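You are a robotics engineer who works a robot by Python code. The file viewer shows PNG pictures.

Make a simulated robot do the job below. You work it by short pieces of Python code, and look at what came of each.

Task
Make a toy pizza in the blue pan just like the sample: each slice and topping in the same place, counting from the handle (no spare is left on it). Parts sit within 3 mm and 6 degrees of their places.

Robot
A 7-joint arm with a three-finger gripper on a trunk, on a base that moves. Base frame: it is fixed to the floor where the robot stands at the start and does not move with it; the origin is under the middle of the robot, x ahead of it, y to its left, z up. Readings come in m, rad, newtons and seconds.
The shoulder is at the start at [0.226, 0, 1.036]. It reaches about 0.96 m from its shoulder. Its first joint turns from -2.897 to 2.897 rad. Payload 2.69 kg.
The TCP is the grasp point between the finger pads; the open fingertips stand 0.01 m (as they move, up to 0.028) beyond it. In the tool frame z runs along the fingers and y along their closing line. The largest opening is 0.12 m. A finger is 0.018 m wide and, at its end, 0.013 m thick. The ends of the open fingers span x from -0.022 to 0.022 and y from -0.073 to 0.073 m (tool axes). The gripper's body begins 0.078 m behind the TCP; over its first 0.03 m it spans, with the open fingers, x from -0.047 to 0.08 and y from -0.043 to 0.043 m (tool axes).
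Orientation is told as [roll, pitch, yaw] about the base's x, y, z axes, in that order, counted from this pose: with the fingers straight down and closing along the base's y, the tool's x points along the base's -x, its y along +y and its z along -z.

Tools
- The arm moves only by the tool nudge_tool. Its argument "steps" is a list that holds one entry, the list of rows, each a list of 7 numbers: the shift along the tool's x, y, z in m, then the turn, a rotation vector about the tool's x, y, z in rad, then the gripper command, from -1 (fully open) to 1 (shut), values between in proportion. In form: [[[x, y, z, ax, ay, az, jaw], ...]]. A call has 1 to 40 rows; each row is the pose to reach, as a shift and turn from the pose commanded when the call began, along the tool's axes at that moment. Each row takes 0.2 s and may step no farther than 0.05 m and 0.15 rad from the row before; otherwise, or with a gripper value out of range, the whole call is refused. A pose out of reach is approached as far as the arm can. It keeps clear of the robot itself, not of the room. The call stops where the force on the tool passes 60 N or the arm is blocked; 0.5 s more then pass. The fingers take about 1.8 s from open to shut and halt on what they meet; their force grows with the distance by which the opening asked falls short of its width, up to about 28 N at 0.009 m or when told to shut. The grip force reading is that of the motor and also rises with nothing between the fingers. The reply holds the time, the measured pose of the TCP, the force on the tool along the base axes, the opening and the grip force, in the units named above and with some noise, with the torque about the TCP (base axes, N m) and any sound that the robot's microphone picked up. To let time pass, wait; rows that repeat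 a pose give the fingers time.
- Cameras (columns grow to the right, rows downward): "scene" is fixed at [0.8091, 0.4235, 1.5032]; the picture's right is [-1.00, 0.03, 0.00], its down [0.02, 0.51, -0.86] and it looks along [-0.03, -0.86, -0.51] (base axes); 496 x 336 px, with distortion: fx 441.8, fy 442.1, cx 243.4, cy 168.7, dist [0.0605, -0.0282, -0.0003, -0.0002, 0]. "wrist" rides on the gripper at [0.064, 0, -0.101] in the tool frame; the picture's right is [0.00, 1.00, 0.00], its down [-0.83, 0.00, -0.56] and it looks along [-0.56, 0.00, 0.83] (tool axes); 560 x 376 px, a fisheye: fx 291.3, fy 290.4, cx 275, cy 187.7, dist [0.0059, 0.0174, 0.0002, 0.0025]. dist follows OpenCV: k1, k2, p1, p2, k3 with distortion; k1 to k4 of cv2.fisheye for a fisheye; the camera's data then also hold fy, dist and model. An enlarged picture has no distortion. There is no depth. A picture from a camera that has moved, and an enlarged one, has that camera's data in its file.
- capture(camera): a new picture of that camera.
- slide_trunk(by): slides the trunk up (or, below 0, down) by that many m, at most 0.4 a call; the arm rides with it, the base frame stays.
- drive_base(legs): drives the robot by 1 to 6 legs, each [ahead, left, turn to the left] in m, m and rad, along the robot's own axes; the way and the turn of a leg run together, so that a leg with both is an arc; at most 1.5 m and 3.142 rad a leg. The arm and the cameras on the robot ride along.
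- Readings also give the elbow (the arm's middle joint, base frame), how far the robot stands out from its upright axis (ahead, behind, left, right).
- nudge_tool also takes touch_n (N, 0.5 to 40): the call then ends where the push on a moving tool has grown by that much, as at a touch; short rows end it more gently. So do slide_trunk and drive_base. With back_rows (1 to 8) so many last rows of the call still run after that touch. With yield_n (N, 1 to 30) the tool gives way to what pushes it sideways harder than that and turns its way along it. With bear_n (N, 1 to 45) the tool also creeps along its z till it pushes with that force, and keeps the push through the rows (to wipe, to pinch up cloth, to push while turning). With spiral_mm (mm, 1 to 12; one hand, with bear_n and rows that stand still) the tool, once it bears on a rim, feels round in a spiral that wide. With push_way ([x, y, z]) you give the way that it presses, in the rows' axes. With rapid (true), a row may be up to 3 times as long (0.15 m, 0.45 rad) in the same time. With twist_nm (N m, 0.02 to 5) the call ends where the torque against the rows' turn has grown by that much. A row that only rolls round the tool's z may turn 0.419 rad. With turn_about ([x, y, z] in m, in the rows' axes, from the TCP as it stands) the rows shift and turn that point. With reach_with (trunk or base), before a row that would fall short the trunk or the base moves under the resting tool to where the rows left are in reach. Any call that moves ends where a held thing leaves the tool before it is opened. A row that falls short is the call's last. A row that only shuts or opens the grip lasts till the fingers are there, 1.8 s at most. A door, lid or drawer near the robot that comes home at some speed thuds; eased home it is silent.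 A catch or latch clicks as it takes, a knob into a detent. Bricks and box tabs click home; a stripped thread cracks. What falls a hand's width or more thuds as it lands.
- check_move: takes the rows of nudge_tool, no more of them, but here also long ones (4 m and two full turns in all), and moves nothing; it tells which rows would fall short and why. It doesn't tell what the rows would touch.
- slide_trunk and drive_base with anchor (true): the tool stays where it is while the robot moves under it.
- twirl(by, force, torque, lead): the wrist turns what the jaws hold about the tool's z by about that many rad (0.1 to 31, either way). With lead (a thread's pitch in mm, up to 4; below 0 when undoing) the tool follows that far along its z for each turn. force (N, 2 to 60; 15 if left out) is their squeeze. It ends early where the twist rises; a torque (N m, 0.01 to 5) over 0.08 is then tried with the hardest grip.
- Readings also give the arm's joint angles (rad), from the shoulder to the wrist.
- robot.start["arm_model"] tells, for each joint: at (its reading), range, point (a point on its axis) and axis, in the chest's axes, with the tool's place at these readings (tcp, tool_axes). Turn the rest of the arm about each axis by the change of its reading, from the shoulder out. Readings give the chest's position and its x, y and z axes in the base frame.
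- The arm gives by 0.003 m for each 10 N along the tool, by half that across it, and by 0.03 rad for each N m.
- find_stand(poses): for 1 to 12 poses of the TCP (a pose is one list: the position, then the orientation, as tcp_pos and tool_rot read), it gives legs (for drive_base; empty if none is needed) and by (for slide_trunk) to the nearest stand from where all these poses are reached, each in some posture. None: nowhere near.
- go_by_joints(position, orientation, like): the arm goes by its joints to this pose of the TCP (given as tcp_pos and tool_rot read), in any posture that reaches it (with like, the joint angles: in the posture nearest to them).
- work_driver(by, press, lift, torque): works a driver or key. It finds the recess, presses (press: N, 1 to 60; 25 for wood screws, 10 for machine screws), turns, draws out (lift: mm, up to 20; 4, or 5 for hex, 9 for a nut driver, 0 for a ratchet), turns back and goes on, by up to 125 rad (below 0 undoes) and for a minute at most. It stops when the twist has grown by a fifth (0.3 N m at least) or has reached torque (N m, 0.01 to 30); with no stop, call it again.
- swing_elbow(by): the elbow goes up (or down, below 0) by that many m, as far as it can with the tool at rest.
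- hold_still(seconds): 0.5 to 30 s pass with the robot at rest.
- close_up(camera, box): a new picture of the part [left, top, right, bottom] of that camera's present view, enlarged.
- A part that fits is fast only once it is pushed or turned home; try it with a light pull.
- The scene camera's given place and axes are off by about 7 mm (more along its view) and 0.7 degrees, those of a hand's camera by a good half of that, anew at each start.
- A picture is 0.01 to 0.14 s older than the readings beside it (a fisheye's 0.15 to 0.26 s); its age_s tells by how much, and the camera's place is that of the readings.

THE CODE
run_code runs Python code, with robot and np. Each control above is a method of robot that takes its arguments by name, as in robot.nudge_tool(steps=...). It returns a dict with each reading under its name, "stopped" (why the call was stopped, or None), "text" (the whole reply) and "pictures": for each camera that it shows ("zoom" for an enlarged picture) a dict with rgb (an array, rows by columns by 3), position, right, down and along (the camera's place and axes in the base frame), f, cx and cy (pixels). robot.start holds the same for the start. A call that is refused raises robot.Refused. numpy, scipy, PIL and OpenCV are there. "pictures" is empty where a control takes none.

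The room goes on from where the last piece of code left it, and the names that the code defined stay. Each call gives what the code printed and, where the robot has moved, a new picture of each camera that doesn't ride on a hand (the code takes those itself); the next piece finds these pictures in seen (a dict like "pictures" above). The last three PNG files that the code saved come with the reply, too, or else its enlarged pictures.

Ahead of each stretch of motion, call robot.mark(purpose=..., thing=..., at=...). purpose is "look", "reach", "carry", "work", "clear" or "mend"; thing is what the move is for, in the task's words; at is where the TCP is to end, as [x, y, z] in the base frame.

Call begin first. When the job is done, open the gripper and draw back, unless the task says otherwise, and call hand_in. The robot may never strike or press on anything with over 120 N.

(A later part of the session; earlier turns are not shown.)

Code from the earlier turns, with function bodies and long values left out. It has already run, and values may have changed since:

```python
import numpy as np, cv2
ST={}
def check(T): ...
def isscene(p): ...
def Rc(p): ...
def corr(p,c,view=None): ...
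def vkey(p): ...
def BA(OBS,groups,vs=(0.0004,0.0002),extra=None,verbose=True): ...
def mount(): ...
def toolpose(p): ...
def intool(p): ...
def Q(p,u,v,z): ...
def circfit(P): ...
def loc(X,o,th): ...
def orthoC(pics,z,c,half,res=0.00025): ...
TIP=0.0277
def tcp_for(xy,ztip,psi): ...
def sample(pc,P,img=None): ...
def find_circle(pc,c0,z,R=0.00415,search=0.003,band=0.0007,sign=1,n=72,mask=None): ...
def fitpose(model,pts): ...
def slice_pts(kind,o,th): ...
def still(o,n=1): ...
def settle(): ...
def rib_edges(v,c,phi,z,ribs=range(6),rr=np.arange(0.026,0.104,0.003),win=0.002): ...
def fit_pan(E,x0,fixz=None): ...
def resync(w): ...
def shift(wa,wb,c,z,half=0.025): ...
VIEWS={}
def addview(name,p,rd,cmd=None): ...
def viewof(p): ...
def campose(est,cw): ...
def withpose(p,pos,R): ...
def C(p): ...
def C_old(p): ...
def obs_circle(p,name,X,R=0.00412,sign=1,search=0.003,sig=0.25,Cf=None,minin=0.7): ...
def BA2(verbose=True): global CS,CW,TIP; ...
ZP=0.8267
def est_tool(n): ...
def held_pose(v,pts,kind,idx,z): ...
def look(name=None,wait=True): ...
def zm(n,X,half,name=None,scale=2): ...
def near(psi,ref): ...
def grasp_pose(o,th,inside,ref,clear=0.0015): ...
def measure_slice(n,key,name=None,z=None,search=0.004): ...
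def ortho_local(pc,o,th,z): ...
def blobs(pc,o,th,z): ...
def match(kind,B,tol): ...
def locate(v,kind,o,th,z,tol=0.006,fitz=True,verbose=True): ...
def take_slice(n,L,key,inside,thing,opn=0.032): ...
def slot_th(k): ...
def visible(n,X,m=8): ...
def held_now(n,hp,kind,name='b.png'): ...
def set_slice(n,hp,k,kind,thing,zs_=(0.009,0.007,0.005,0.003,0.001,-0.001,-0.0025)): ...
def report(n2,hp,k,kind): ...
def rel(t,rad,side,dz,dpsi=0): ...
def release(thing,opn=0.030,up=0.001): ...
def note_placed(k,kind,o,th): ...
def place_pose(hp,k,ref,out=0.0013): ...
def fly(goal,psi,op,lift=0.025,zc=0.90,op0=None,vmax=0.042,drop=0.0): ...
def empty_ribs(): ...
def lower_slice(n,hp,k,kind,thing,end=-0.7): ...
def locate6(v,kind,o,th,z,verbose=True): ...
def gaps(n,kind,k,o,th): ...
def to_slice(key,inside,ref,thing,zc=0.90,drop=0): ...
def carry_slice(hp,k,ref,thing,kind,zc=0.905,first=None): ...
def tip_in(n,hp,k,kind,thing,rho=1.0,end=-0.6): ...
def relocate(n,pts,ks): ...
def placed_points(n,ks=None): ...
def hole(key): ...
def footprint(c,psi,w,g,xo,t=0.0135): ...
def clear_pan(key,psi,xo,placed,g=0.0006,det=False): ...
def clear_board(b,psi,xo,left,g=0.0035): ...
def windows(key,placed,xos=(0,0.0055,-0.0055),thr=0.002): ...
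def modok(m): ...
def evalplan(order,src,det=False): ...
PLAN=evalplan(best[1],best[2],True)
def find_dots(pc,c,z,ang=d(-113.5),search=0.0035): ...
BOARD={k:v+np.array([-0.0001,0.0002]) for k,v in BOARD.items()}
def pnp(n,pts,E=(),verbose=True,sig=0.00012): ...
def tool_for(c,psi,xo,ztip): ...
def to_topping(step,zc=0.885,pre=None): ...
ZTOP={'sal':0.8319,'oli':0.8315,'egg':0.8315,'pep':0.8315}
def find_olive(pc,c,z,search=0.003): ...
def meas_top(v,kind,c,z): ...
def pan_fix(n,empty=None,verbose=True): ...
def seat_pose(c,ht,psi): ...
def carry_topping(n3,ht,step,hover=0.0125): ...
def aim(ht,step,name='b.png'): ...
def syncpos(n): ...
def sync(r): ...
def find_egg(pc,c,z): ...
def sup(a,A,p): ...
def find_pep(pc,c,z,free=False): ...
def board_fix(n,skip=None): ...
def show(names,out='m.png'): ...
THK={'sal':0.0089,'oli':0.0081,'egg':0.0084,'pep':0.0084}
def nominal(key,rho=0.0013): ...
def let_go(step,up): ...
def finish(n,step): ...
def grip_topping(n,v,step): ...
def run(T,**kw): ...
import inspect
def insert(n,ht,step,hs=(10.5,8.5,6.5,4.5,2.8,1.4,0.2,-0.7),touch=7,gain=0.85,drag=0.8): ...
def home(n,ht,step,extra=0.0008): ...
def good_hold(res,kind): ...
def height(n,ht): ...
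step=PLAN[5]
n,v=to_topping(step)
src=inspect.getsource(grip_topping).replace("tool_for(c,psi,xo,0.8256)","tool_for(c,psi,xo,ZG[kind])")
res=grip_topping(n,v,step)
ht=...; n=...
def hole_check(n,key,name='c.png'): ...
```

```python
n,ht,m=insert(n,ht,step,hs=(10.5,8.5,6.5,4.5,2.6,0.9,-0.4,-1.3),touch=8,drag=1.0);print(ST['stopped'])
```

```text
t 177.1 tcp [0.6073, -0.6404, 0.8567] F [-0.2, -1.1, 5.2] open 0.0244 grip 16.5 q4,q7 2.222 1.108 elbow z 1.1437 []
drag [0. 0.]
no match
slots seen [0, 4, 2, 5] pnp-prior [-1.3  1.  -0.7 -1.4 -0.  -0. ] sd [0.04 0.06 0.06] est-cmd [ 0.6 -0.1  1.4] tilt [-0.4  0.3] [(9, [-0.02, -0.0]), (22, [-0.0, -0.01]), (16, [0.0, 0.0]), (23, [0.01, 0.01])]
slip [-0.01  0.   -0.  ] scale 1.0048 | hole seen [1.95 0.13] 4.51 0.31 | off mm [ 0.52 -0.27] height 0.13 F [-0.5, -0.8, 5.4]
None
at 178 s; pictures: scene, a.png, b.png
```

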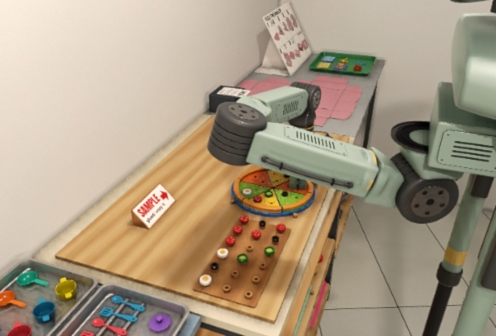

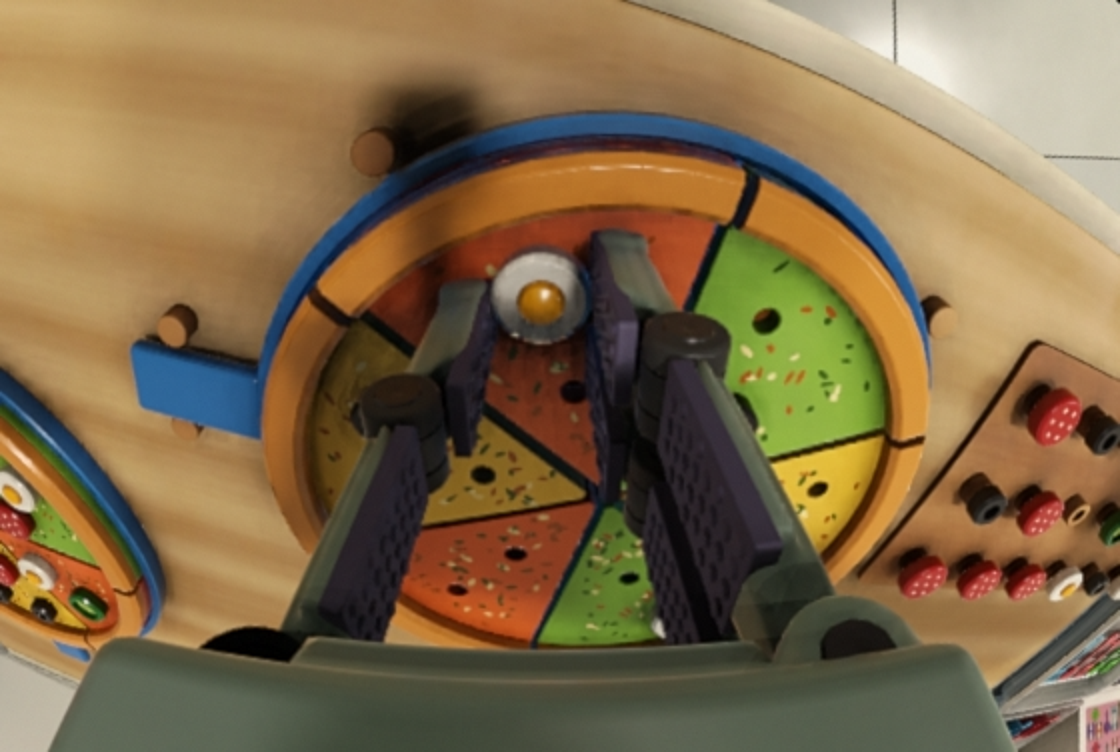

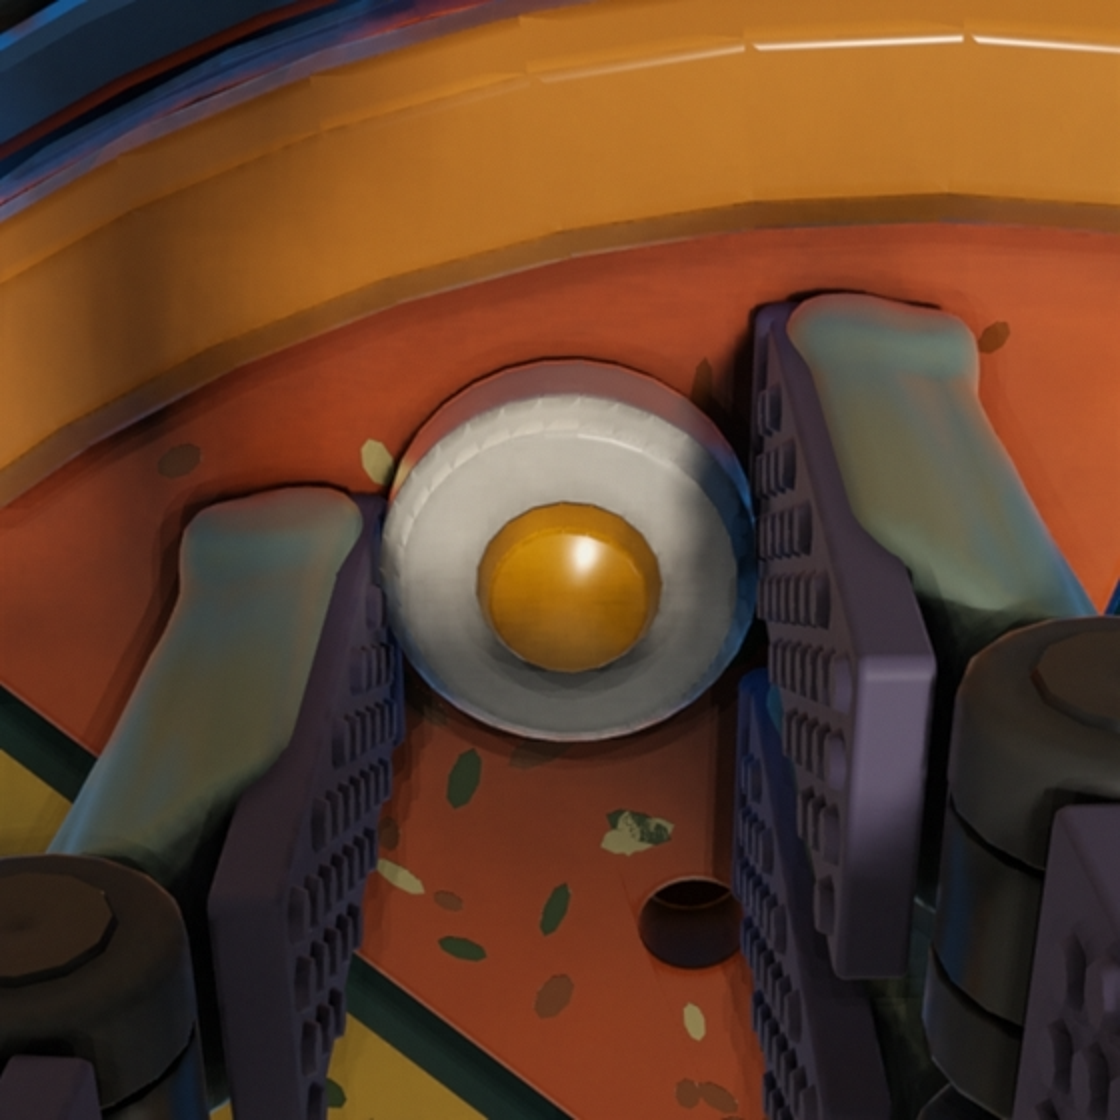

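```python
def finish(n,step):
    """take off the pressure, then open"""
    F=(VIEWS[n]['F'][2]+ST['r']['ft_force'][2])/2
    up=float(np.clip(F*0.00033+0.0002,0,0.003)) if F>1 else 0
    z=VIEWS[n]['est'][2]
    let_go(step,up);ST['p'][:2]=VIEWS[n]['est'][:2]
finish(n,step)
step=PLAN[6];TH=THK[step[1]];print(step)
n,v=to_topping(step)
print(meas_top(v,step[1],BOARD[step[2]],ZTOP[step[1]]),BOARD[step[2]])
```

```text
t 178.3 tcp [0.6067, -0.6393, 0.8556] F [-0.4, -0.3, 0.0] open 0.0286 grip 0.1 q4,q7 2.218 1.108 elbow z 1.143 []
((1, 0), 'oli', (2, 1), np.float64(-8.6), np.float64(-8.6), 0, np.float64(6.0), np.float64(8.4))
11 every row is in reach
t 181.0 tcp [0.8349, -0.3206, 0.8716] F [0.4, -0.9, -0.1] open 0.0258 grip 0.1 q4,q7 2.155 2.166 elbow z 1.093 []
pnp-prior [ 0.3  0.6 -0.5  0.7  0.3  1.2] sd [0.12 0.14 0.21] est-cmd [-0.3  0.7  1.3] tilt [-2.6 -2.1] [(1, [0.09, 0.02]), (1, [-0.0, -0.03]), (1, [-0.13, 0.01]), (1, [0.06, 0.04]), (1, [0.01, -0.19]), (1, [-0.01, 0.01]), (1, [0.01, 0.04])]
(array([ 0.83606674, -0.32160604]), np.float64(0.9942627164129327), None) [ 0.83589406 -0.32154761]
at 181 s; pictures: scene, a.png, b.png
```

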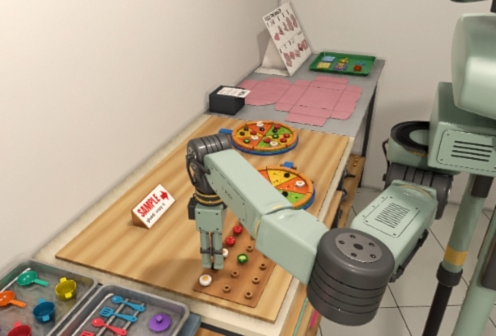

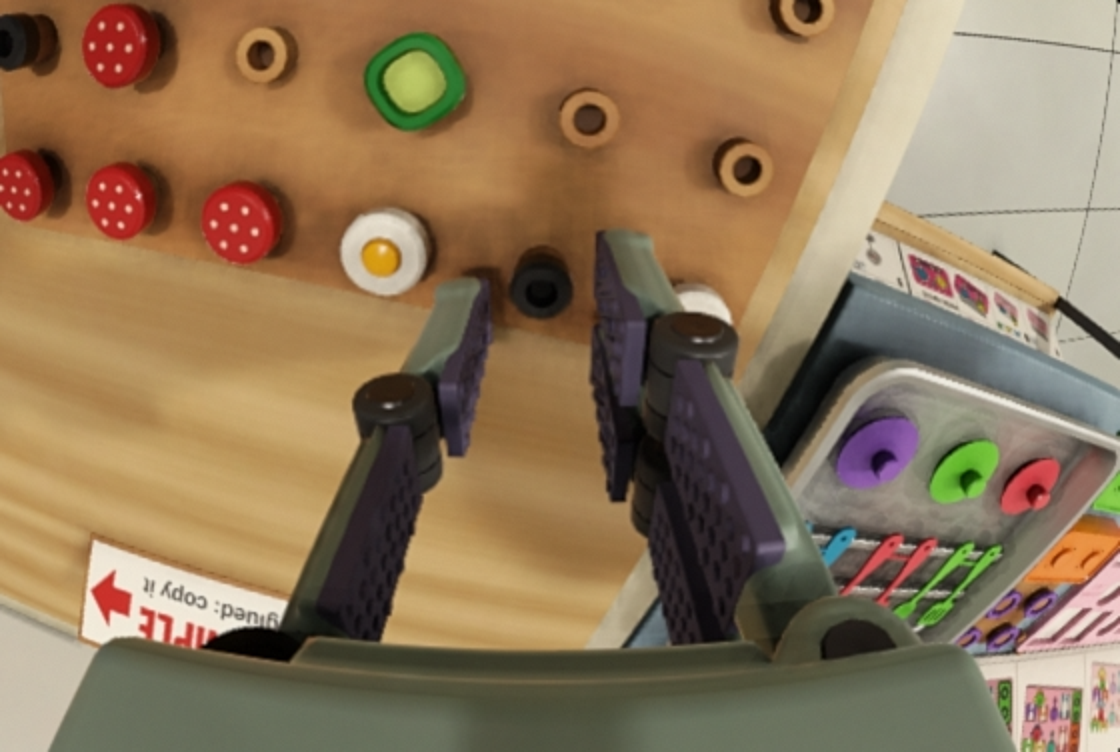

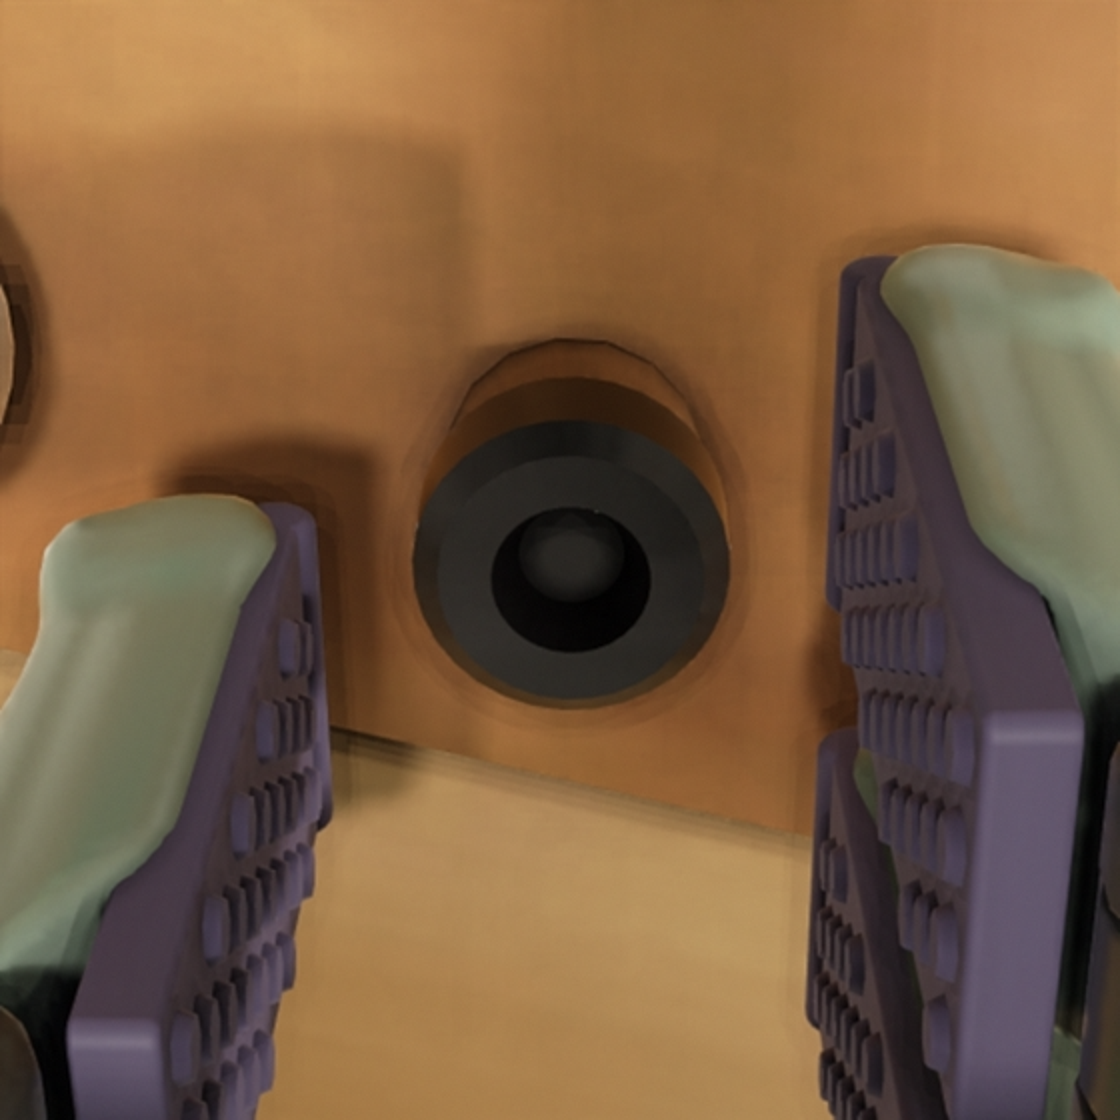

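```python
res=grip_topping(n,v,step)
if good_hold(res,step[1]):
    n3,ht,m=res;n,ht,m=carry_topping(n3,ht,step,hover=0.012)
```

```text
seen [ 0.17 -0.06] scale 0.9943 None
t 182.6 tcp [0.8353, -0.321, 0.8536] F [-1.0, -0.3, -0.8] open 0.0258 grip 0.0 q4,q7 2.162 2.157 elbow z 1.0828 []
t 183.8 tcp [0.8353, -0.3211, 0.8536] F [-0.6, 0.1, -0.5] open 0.0169 grip 16.7 q4,q7 2.162 2.157 elbow z 1.0828 ['mean force: [0.15, 0.14, -0.04]']
pnp-prior [ 0.6 -0.3 -0.   0.3  0.2  1.9] sd [0.11 0.14 0.19] est-cmd [ 0.4 -0.3 -0.8] tilt [-2.1 -1.8] [(1, [0.04, -0.06]), (1, [0.01, -0.04]), (1, [-0.15, -0.02]), (1, [0.09, 0.04]), (1, [0.0, 0.03]), (1, [-0.03, 0.04])]
held mm [ 0.43  0.46 21.82] scale 0.9965 z by scale -0.44
hold ok
16 every row is in reach
t 187.3 tcp [0.634, -0.6336, 0.8671] F [-0.4, -0.6, 0.1] open 0.0169 grip 16.4 q4,q7 2.183 1.196 elbow z 1.1445 []
slot 1 updated by 0.58 radial,side [1.29 0.55]
slot 3 updated by 0.7 radial,side [0.51 0.55]
slots seen [0, 4, 1, 3, 2, 5] pnp-prior [-0.4 -0.5  0.3 -0.3  1.3 -0.8] sd [0.03 0.06 0.05] est-cmd [ 0.  -0.1 -1.1] tilt [2.1 2.8] [(10, [-0.0, 0.01]), (17, [0.01, -0.01]), (23, [0.0, 0.01]), (15, [-0.01, -0.01])]
slip [-0.   -0.02 -0.  ] scale 0.9933 | hole seen [-1.14  1.12] 4.49 0.4 | off mm [-0.13  0.57] height 10.86 F [-0.1, -0.5, -0.6]
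at 188 s; pictures: scene, c.png, a.png, b.png
```

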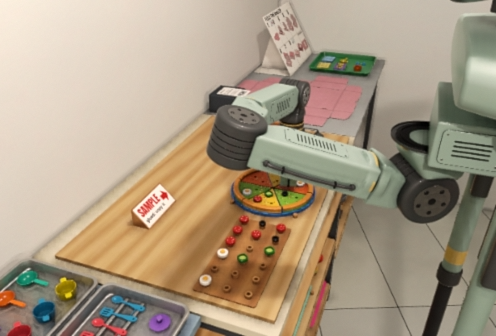

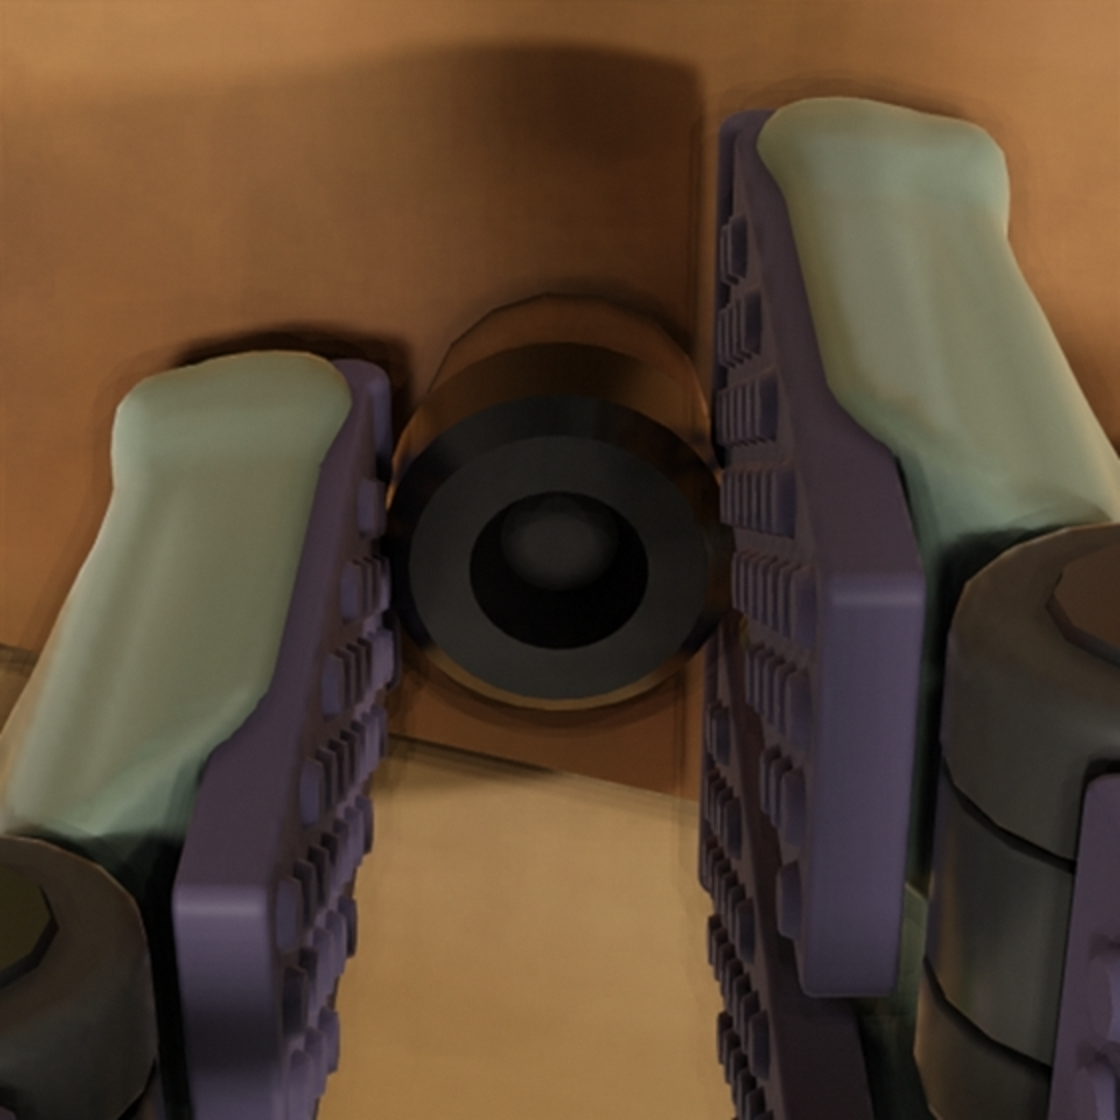

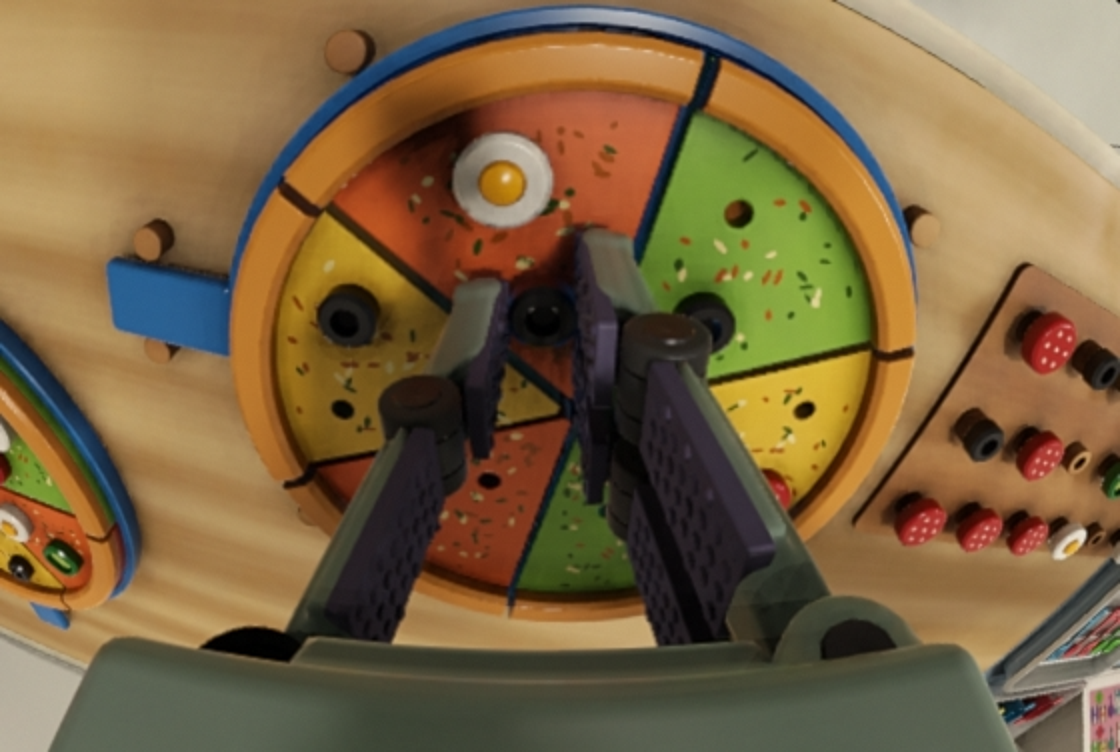

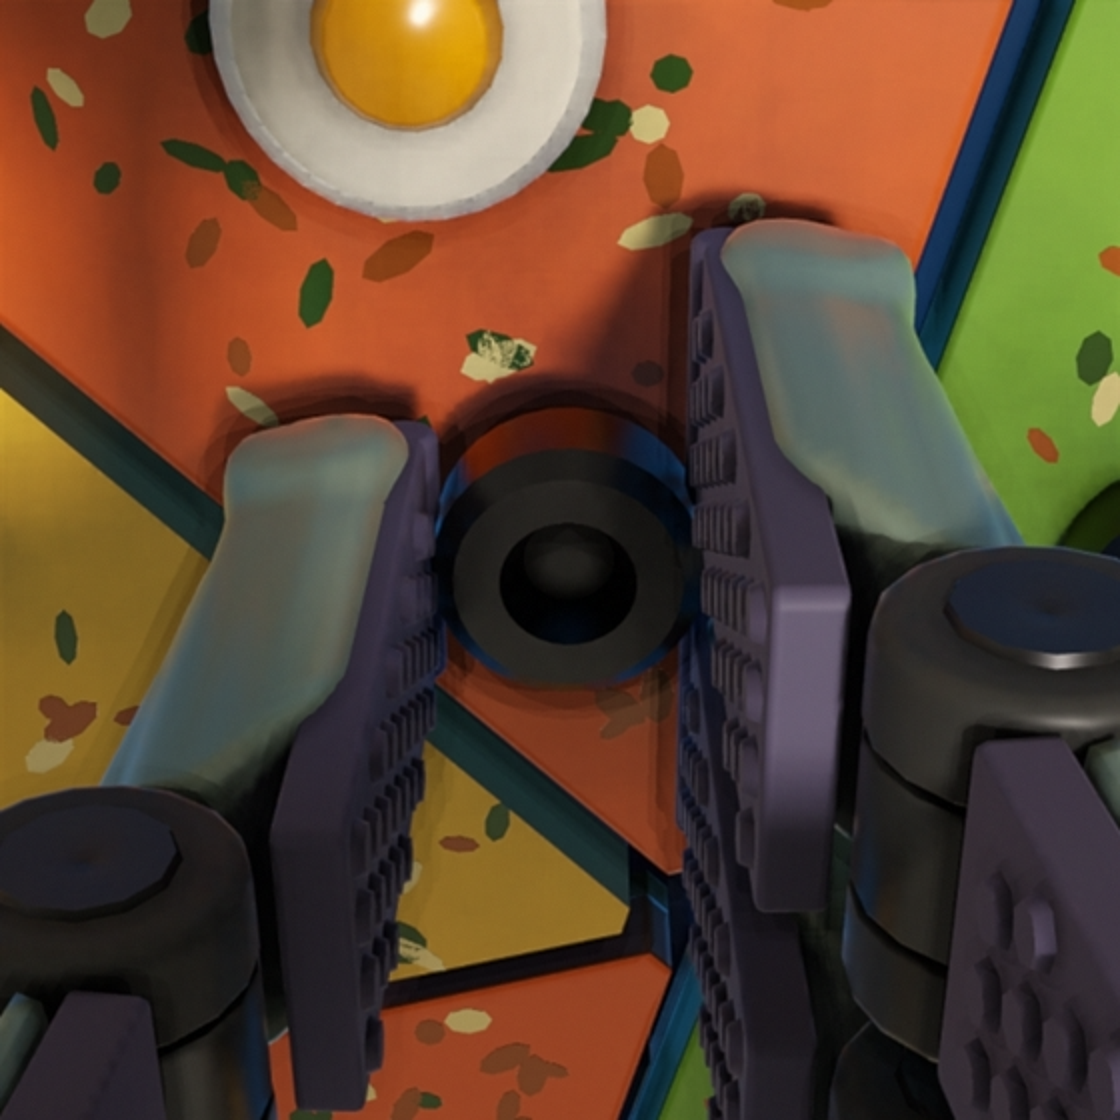

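```python
def seat(n,ht,step,drag=1.0):
    ec=(VIEWS[n]['est'][2]-VIEWS[n]['cmd'][2])*1e3;f=float(np.clip(-1.3+0.5*ec,-1.8,-0.7))
    out=insert(n,ht,step,hs=(10.5,8.5,6.5,4.5,2.6,0.9,(0.9+f)/2-0.2,f),touch=8,drag=drag);print('stopped:',ST['stopped']);return out
n,ht,m=seat(n,ht,step)
```

```text
t 189.7 tcp [0.6339, -0.6357, 0.8573] F [0.1, 1.3, 6.5] open 0.0169 grip 16.2 q4,q7 2.189 1.185 elbow z 1.1408 []
drag [-0.  0.]
slot 1 updated by 0.84 radial,side [2.15 0.44]
slots seen [0, 4, 1, 2, 5] pnp-prior [-0.8  0.4  0.2 -0.4  0.6 -1.5] sd [0.03 0.05 0.05] est-cmd [-0.9 -0.6  1.8] tilt [1.  1.8] [(8, [0.02, 0.02]), (20, [-0.0, -0.01]), (23, [0.01, 0.0]), (15, [-0.02, -0.01])]
slip [-0. -0. -0.] scale 0.9942 | hole seen [0.29 1.56] 4.06 0.44 | off mm [-0.04 -0.52] height -0.05 F [0.1, 0.8, 4.3]
stopped: None
at 190 s; pictures: scene, a.png, b.png
```

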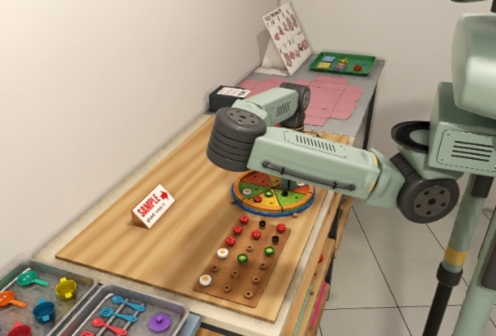

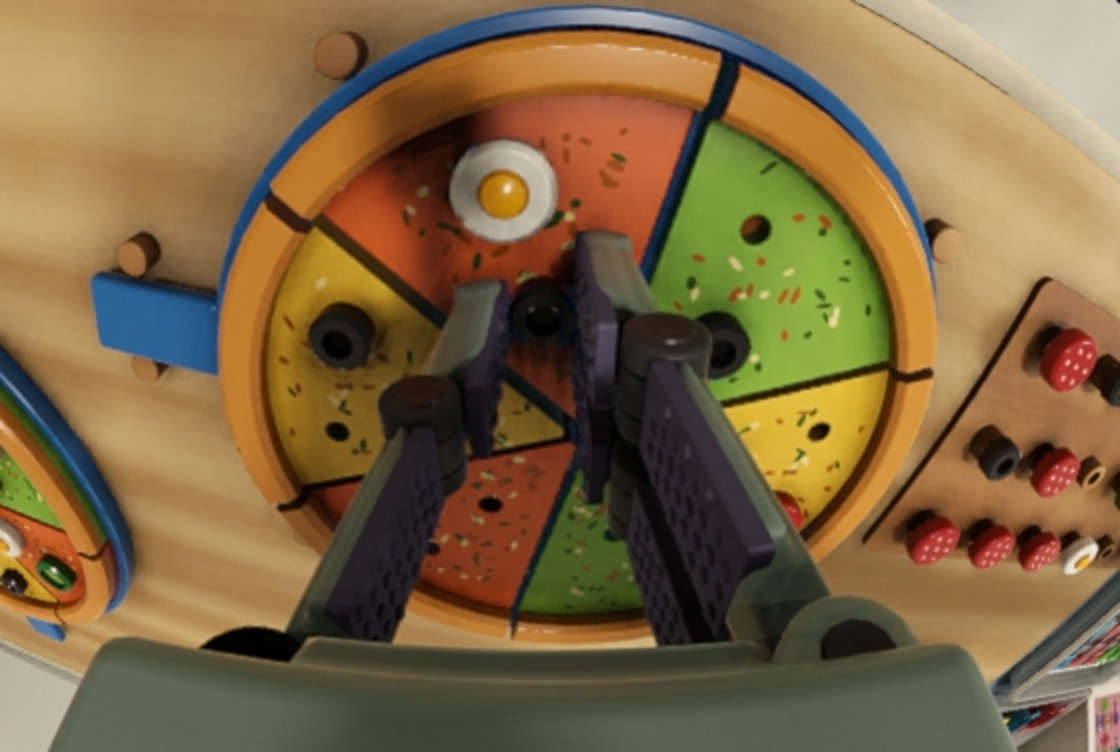

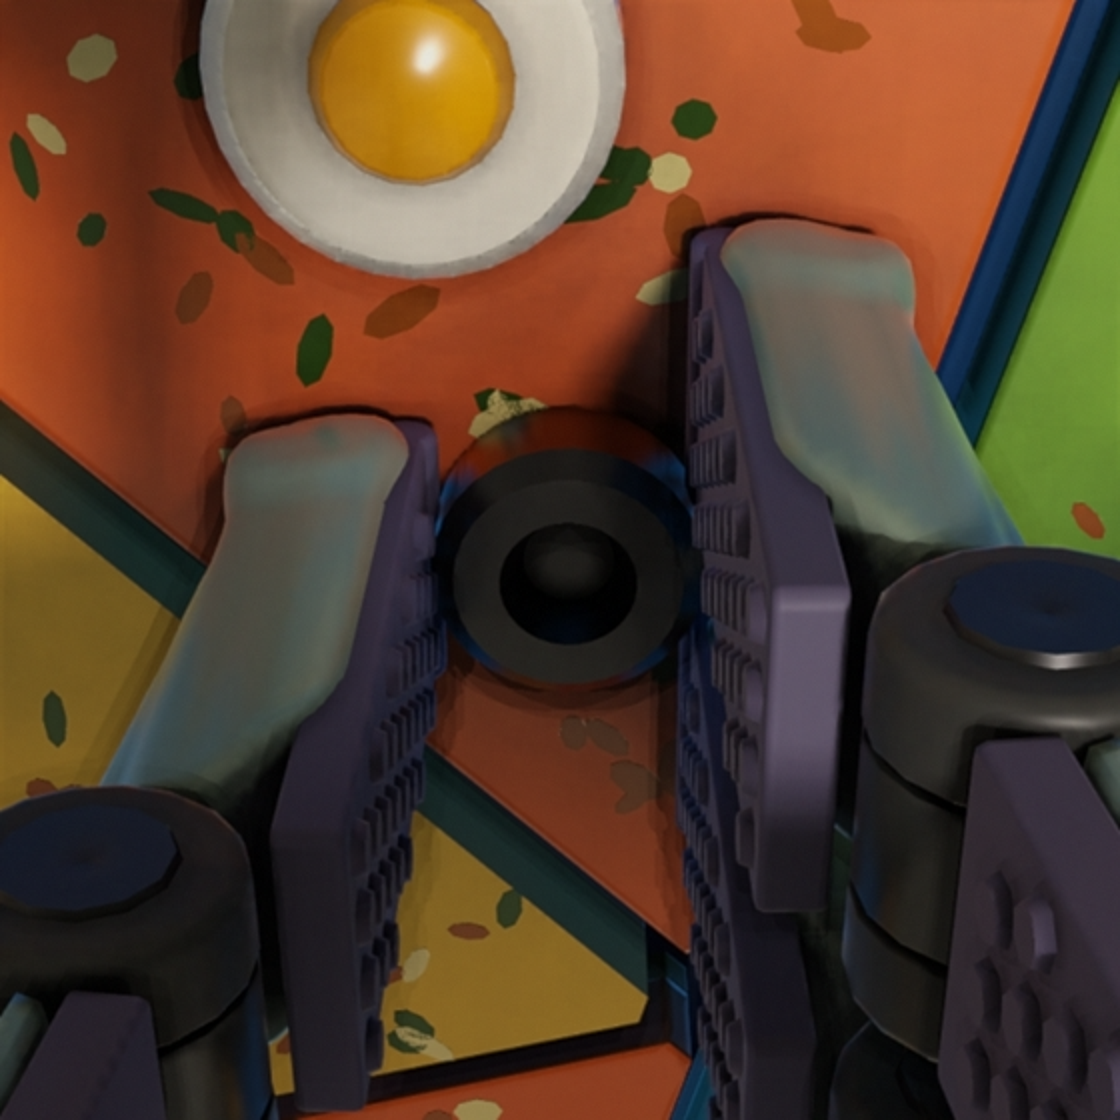

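```python
def nxt(i):
    global n,v,step,TH
    finish(n,step)
    step=PLAN[i];TH=THK[step[1]];print(step)
    n,v=to_topping(step)
    print(meas_top(v,step[1],BOARD[step[2]],ZTOP[step[1]]),BOARD[step[2]])
nxt(7)
```

```text
t 190.9 tcp [0.6339, -0.6357, 0.8573] F [0.2, -0.5, -0.1] open 0.0197 grip 0.1 q4,q7 2.189 1.187 elbow z 1.141 []
((0, 2), 'oli', (1, 5), np.float64(53.9), np.float64(53.9), 0.0055, np.float64(4.4), np.float64(4.7))
10 every row is in reach
t 193.3 tcp [0.7248, -0.4622, 0.8686] F [0.1, 0.9, 0.5] open 0.0237 grip 0.1 q4,q7 2.37 0.55 elbow z 1.1606 []
pnp-prior [-0.2 -0.2  0.1 -0.4 -0.1  1.2] sd [0.16 0.17 0.29] est-cmd [ 1.5  1.  -1.7] tilt [ 2.5 -2. ] [(1, [-0.05, 0.06]), (1, [0.16, 0.09]), (1, [-0.1, 0.0]), (1, [-0.04, -0.09]), (1, [0.08, -0.08]), (1, [-0.04, -0.01])]
(array([ 0.72012915, -0.46738691]), np.float64(0.9974545247468676), None) [ 0.72010034 -0.46747847]
at 194 s; pictures: scene, a.png, b.png
```

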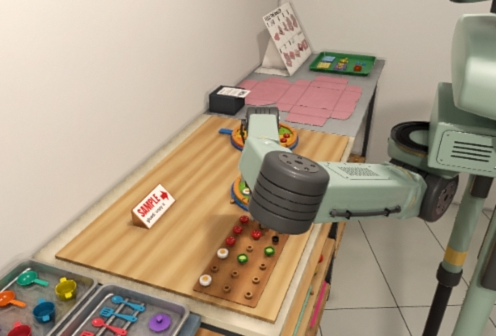

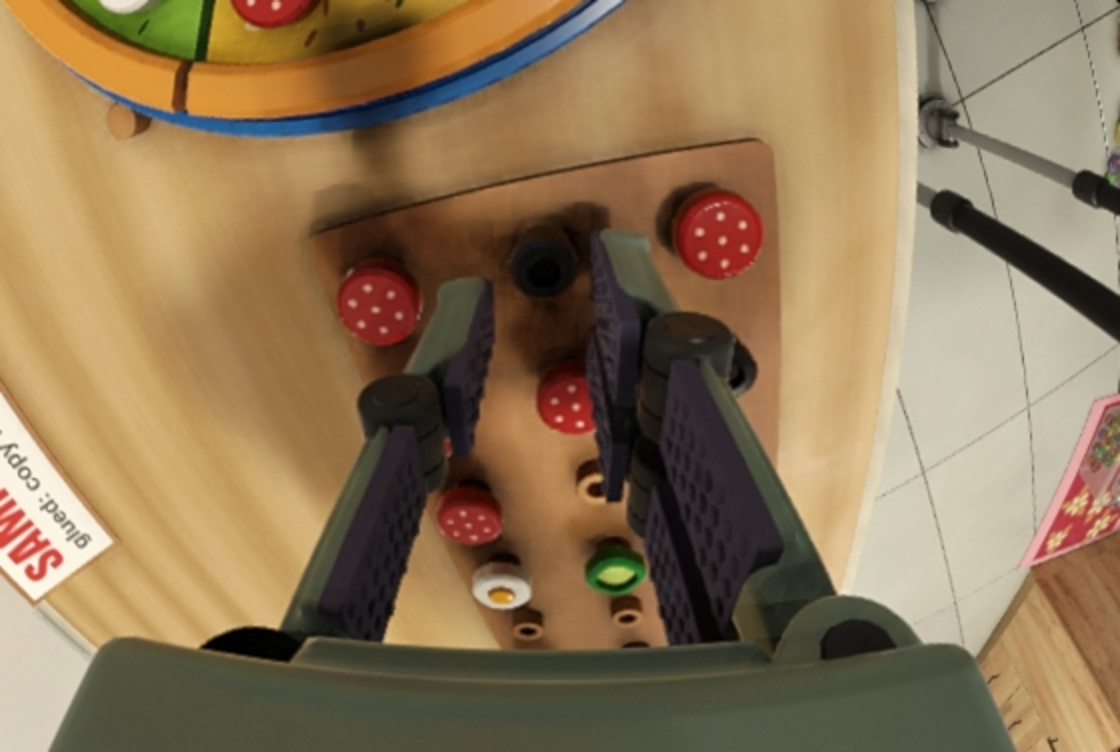

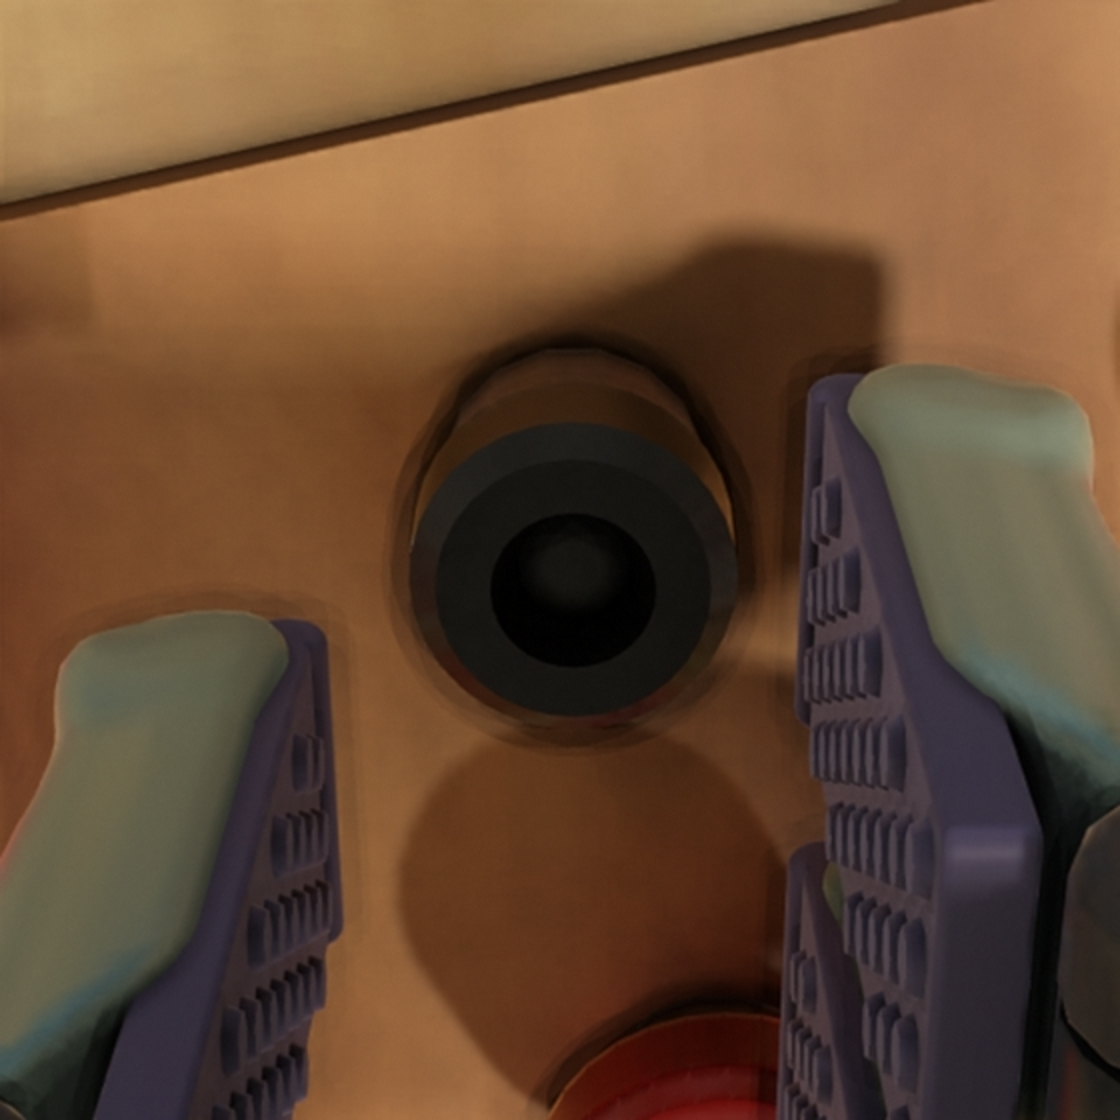

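```python
def pick():
    global res,n3,ht,m,n
    res=grip_topping(n,v,step)
    if good_hold(res,step[1]):
        n3,ht,m=res;n,ht,m=carry_topping(n3,ht,step,hover=0.012)
pick()
```

```text
seen [0.03 0.09] scale 0.9975 None
t 195.1 tcp [0.7236, -0.4649, 0.8563] F [0.1, 0.1, 0.2] open 0.0237 grip 0.2 q4,q7 2.377 0.534 elbow z 1.1536 []
t 196.3 tcp [0.7235, -0.4649, 0.8562] F [-0.4, 0.3, -0.4] open 0.0176 grip 19.0 q4,q7 2.377 0.534 elbow z 1.1536 ['mean force: [-0.09, 0.07, 0.28]']
pnp-prior [-1.1  0.4 -0.3 -0.8  0.1  0.6] sd [0.19 0.21 0.31] est-cmd [ 0.  -1.1  2.1] tilt [ 3.1 -0.8] [(1, [-0.06, -0.02]), (1, [0.1, -0.03]), (1, [0.1, 0.01]), (1, [-0.05, 0.02])]
held mm [4.670e+00 1.000e-02 2.475e+01] scale 0.9954 z by scale -0.6
HOLD DOUBTFUL
at 196 s; pictures: scene, a.png, c.png
```

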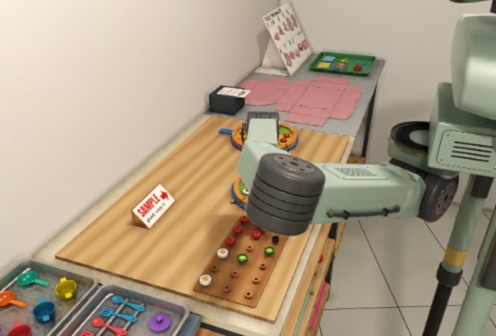

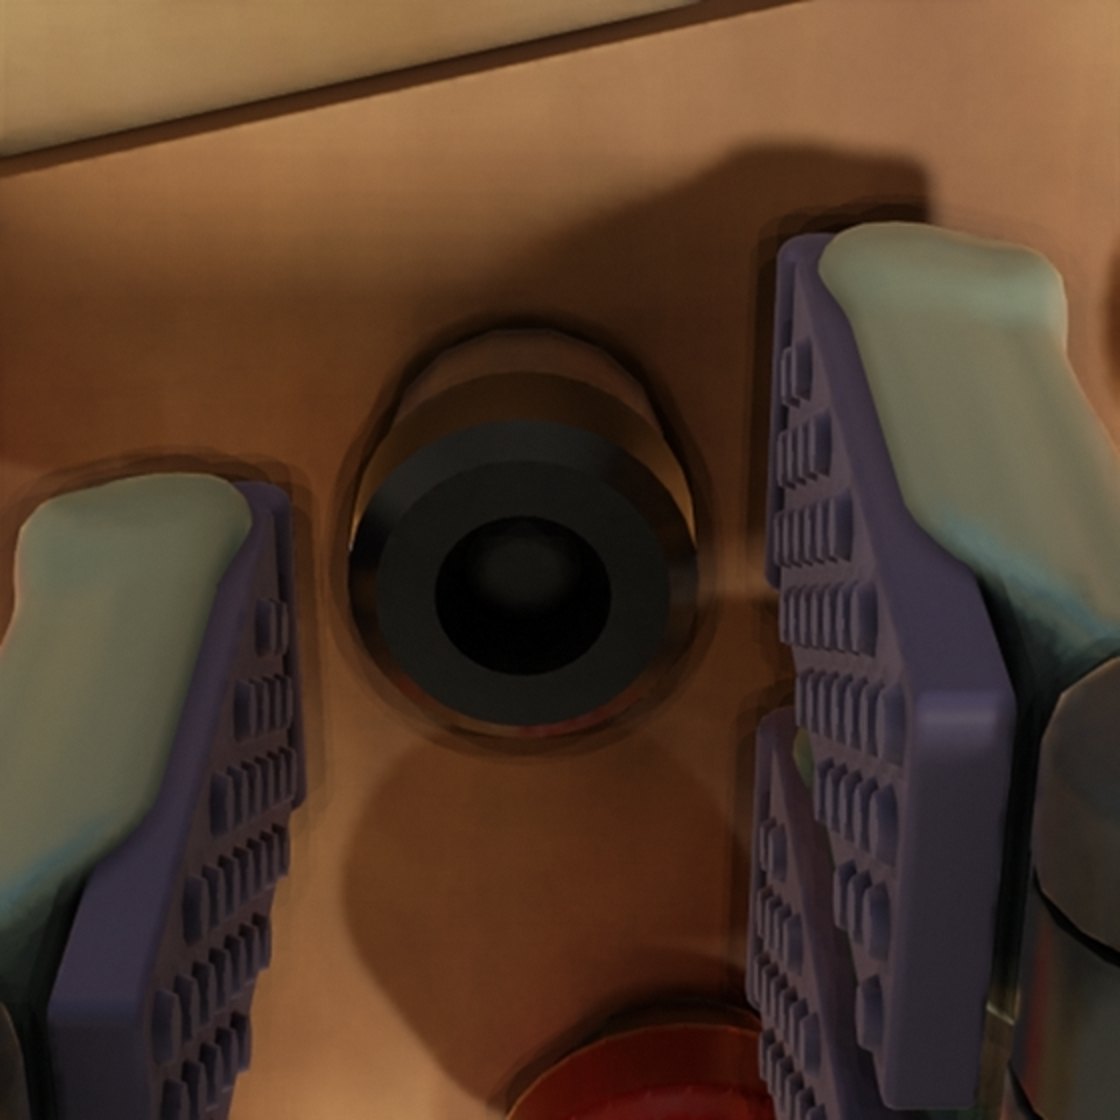

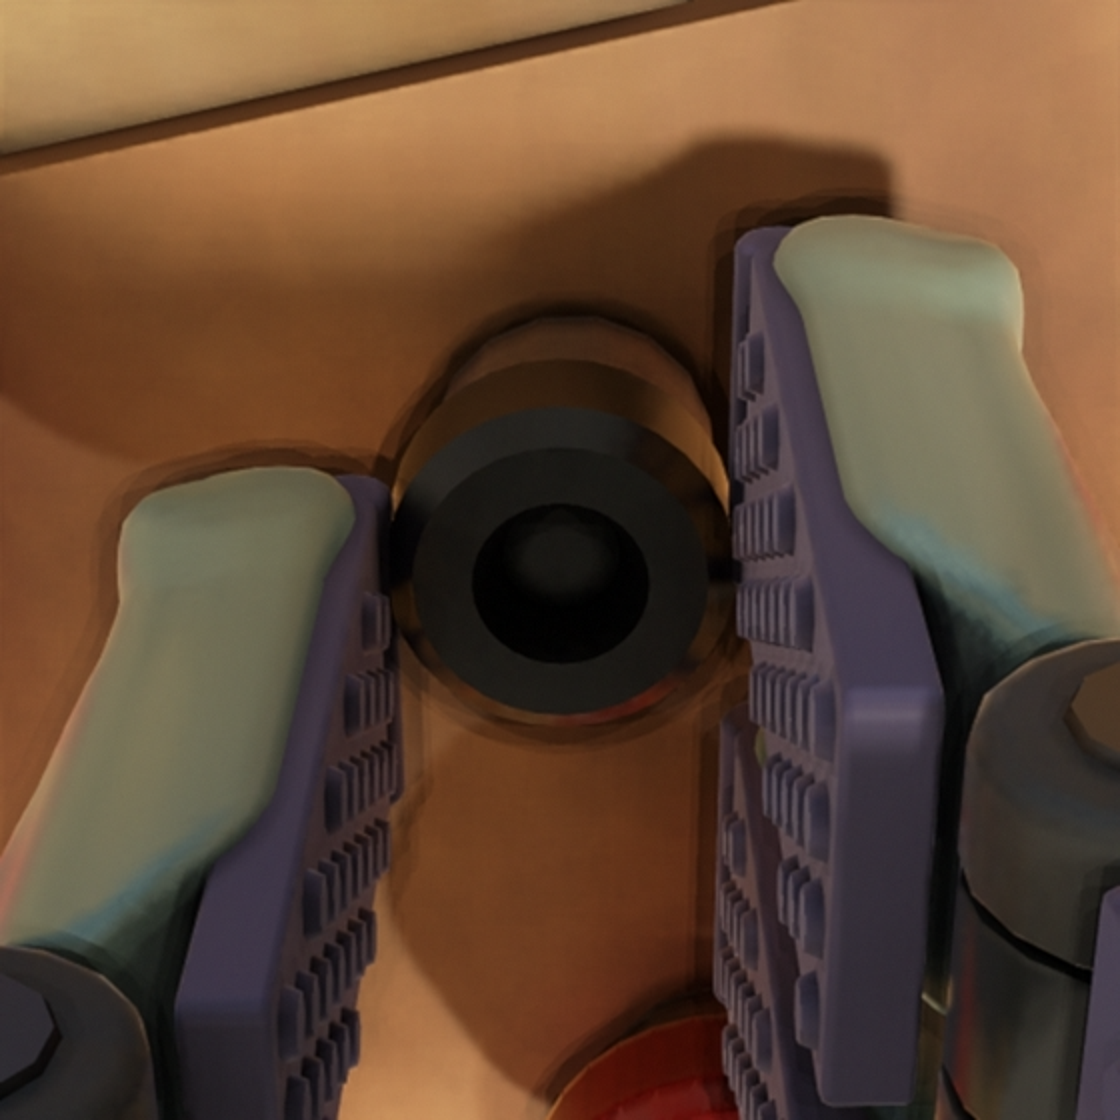

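```python
print(TIP)
n3,ht,m=res;n,ht,m=carry_topping(n3,ht,step,hover=0.012)
```

```text
0.027717292625159866
13 every row is in reach
t 199.2 tcp [0.6664, -0.7018, 0.8725] F [-0.1, -0.2, 0.0] open 0.0176 grip 19.1 q4,q7 1.927 0.209 elbow z 1.1338 []
no match
no match
no match
slot 1 updated by 0.14 radial,side [2.22 0.65]
slots seen [4, 1, 5] pnp-prior [-1.1  0.4 -0.2 -0.3  0.  -0.5] sd [0.11 0.14 0.23] est-cmd [-1.5 -0.   0.2] tilt [ 2.9 -0.5] [(30, [-0.0, 0.0]), (6, [0.0, -0.01])]
slip [-0.06  0.04  0.  ] scale 0.9984 | hole seen [ 0.66 -1.06] 4.38 0.53 | off mm [-1.58  0.09] height 12.23 F [0.2, -0.9, -0.6]
at 200 s; pictures: scene, a.png, b.png
```

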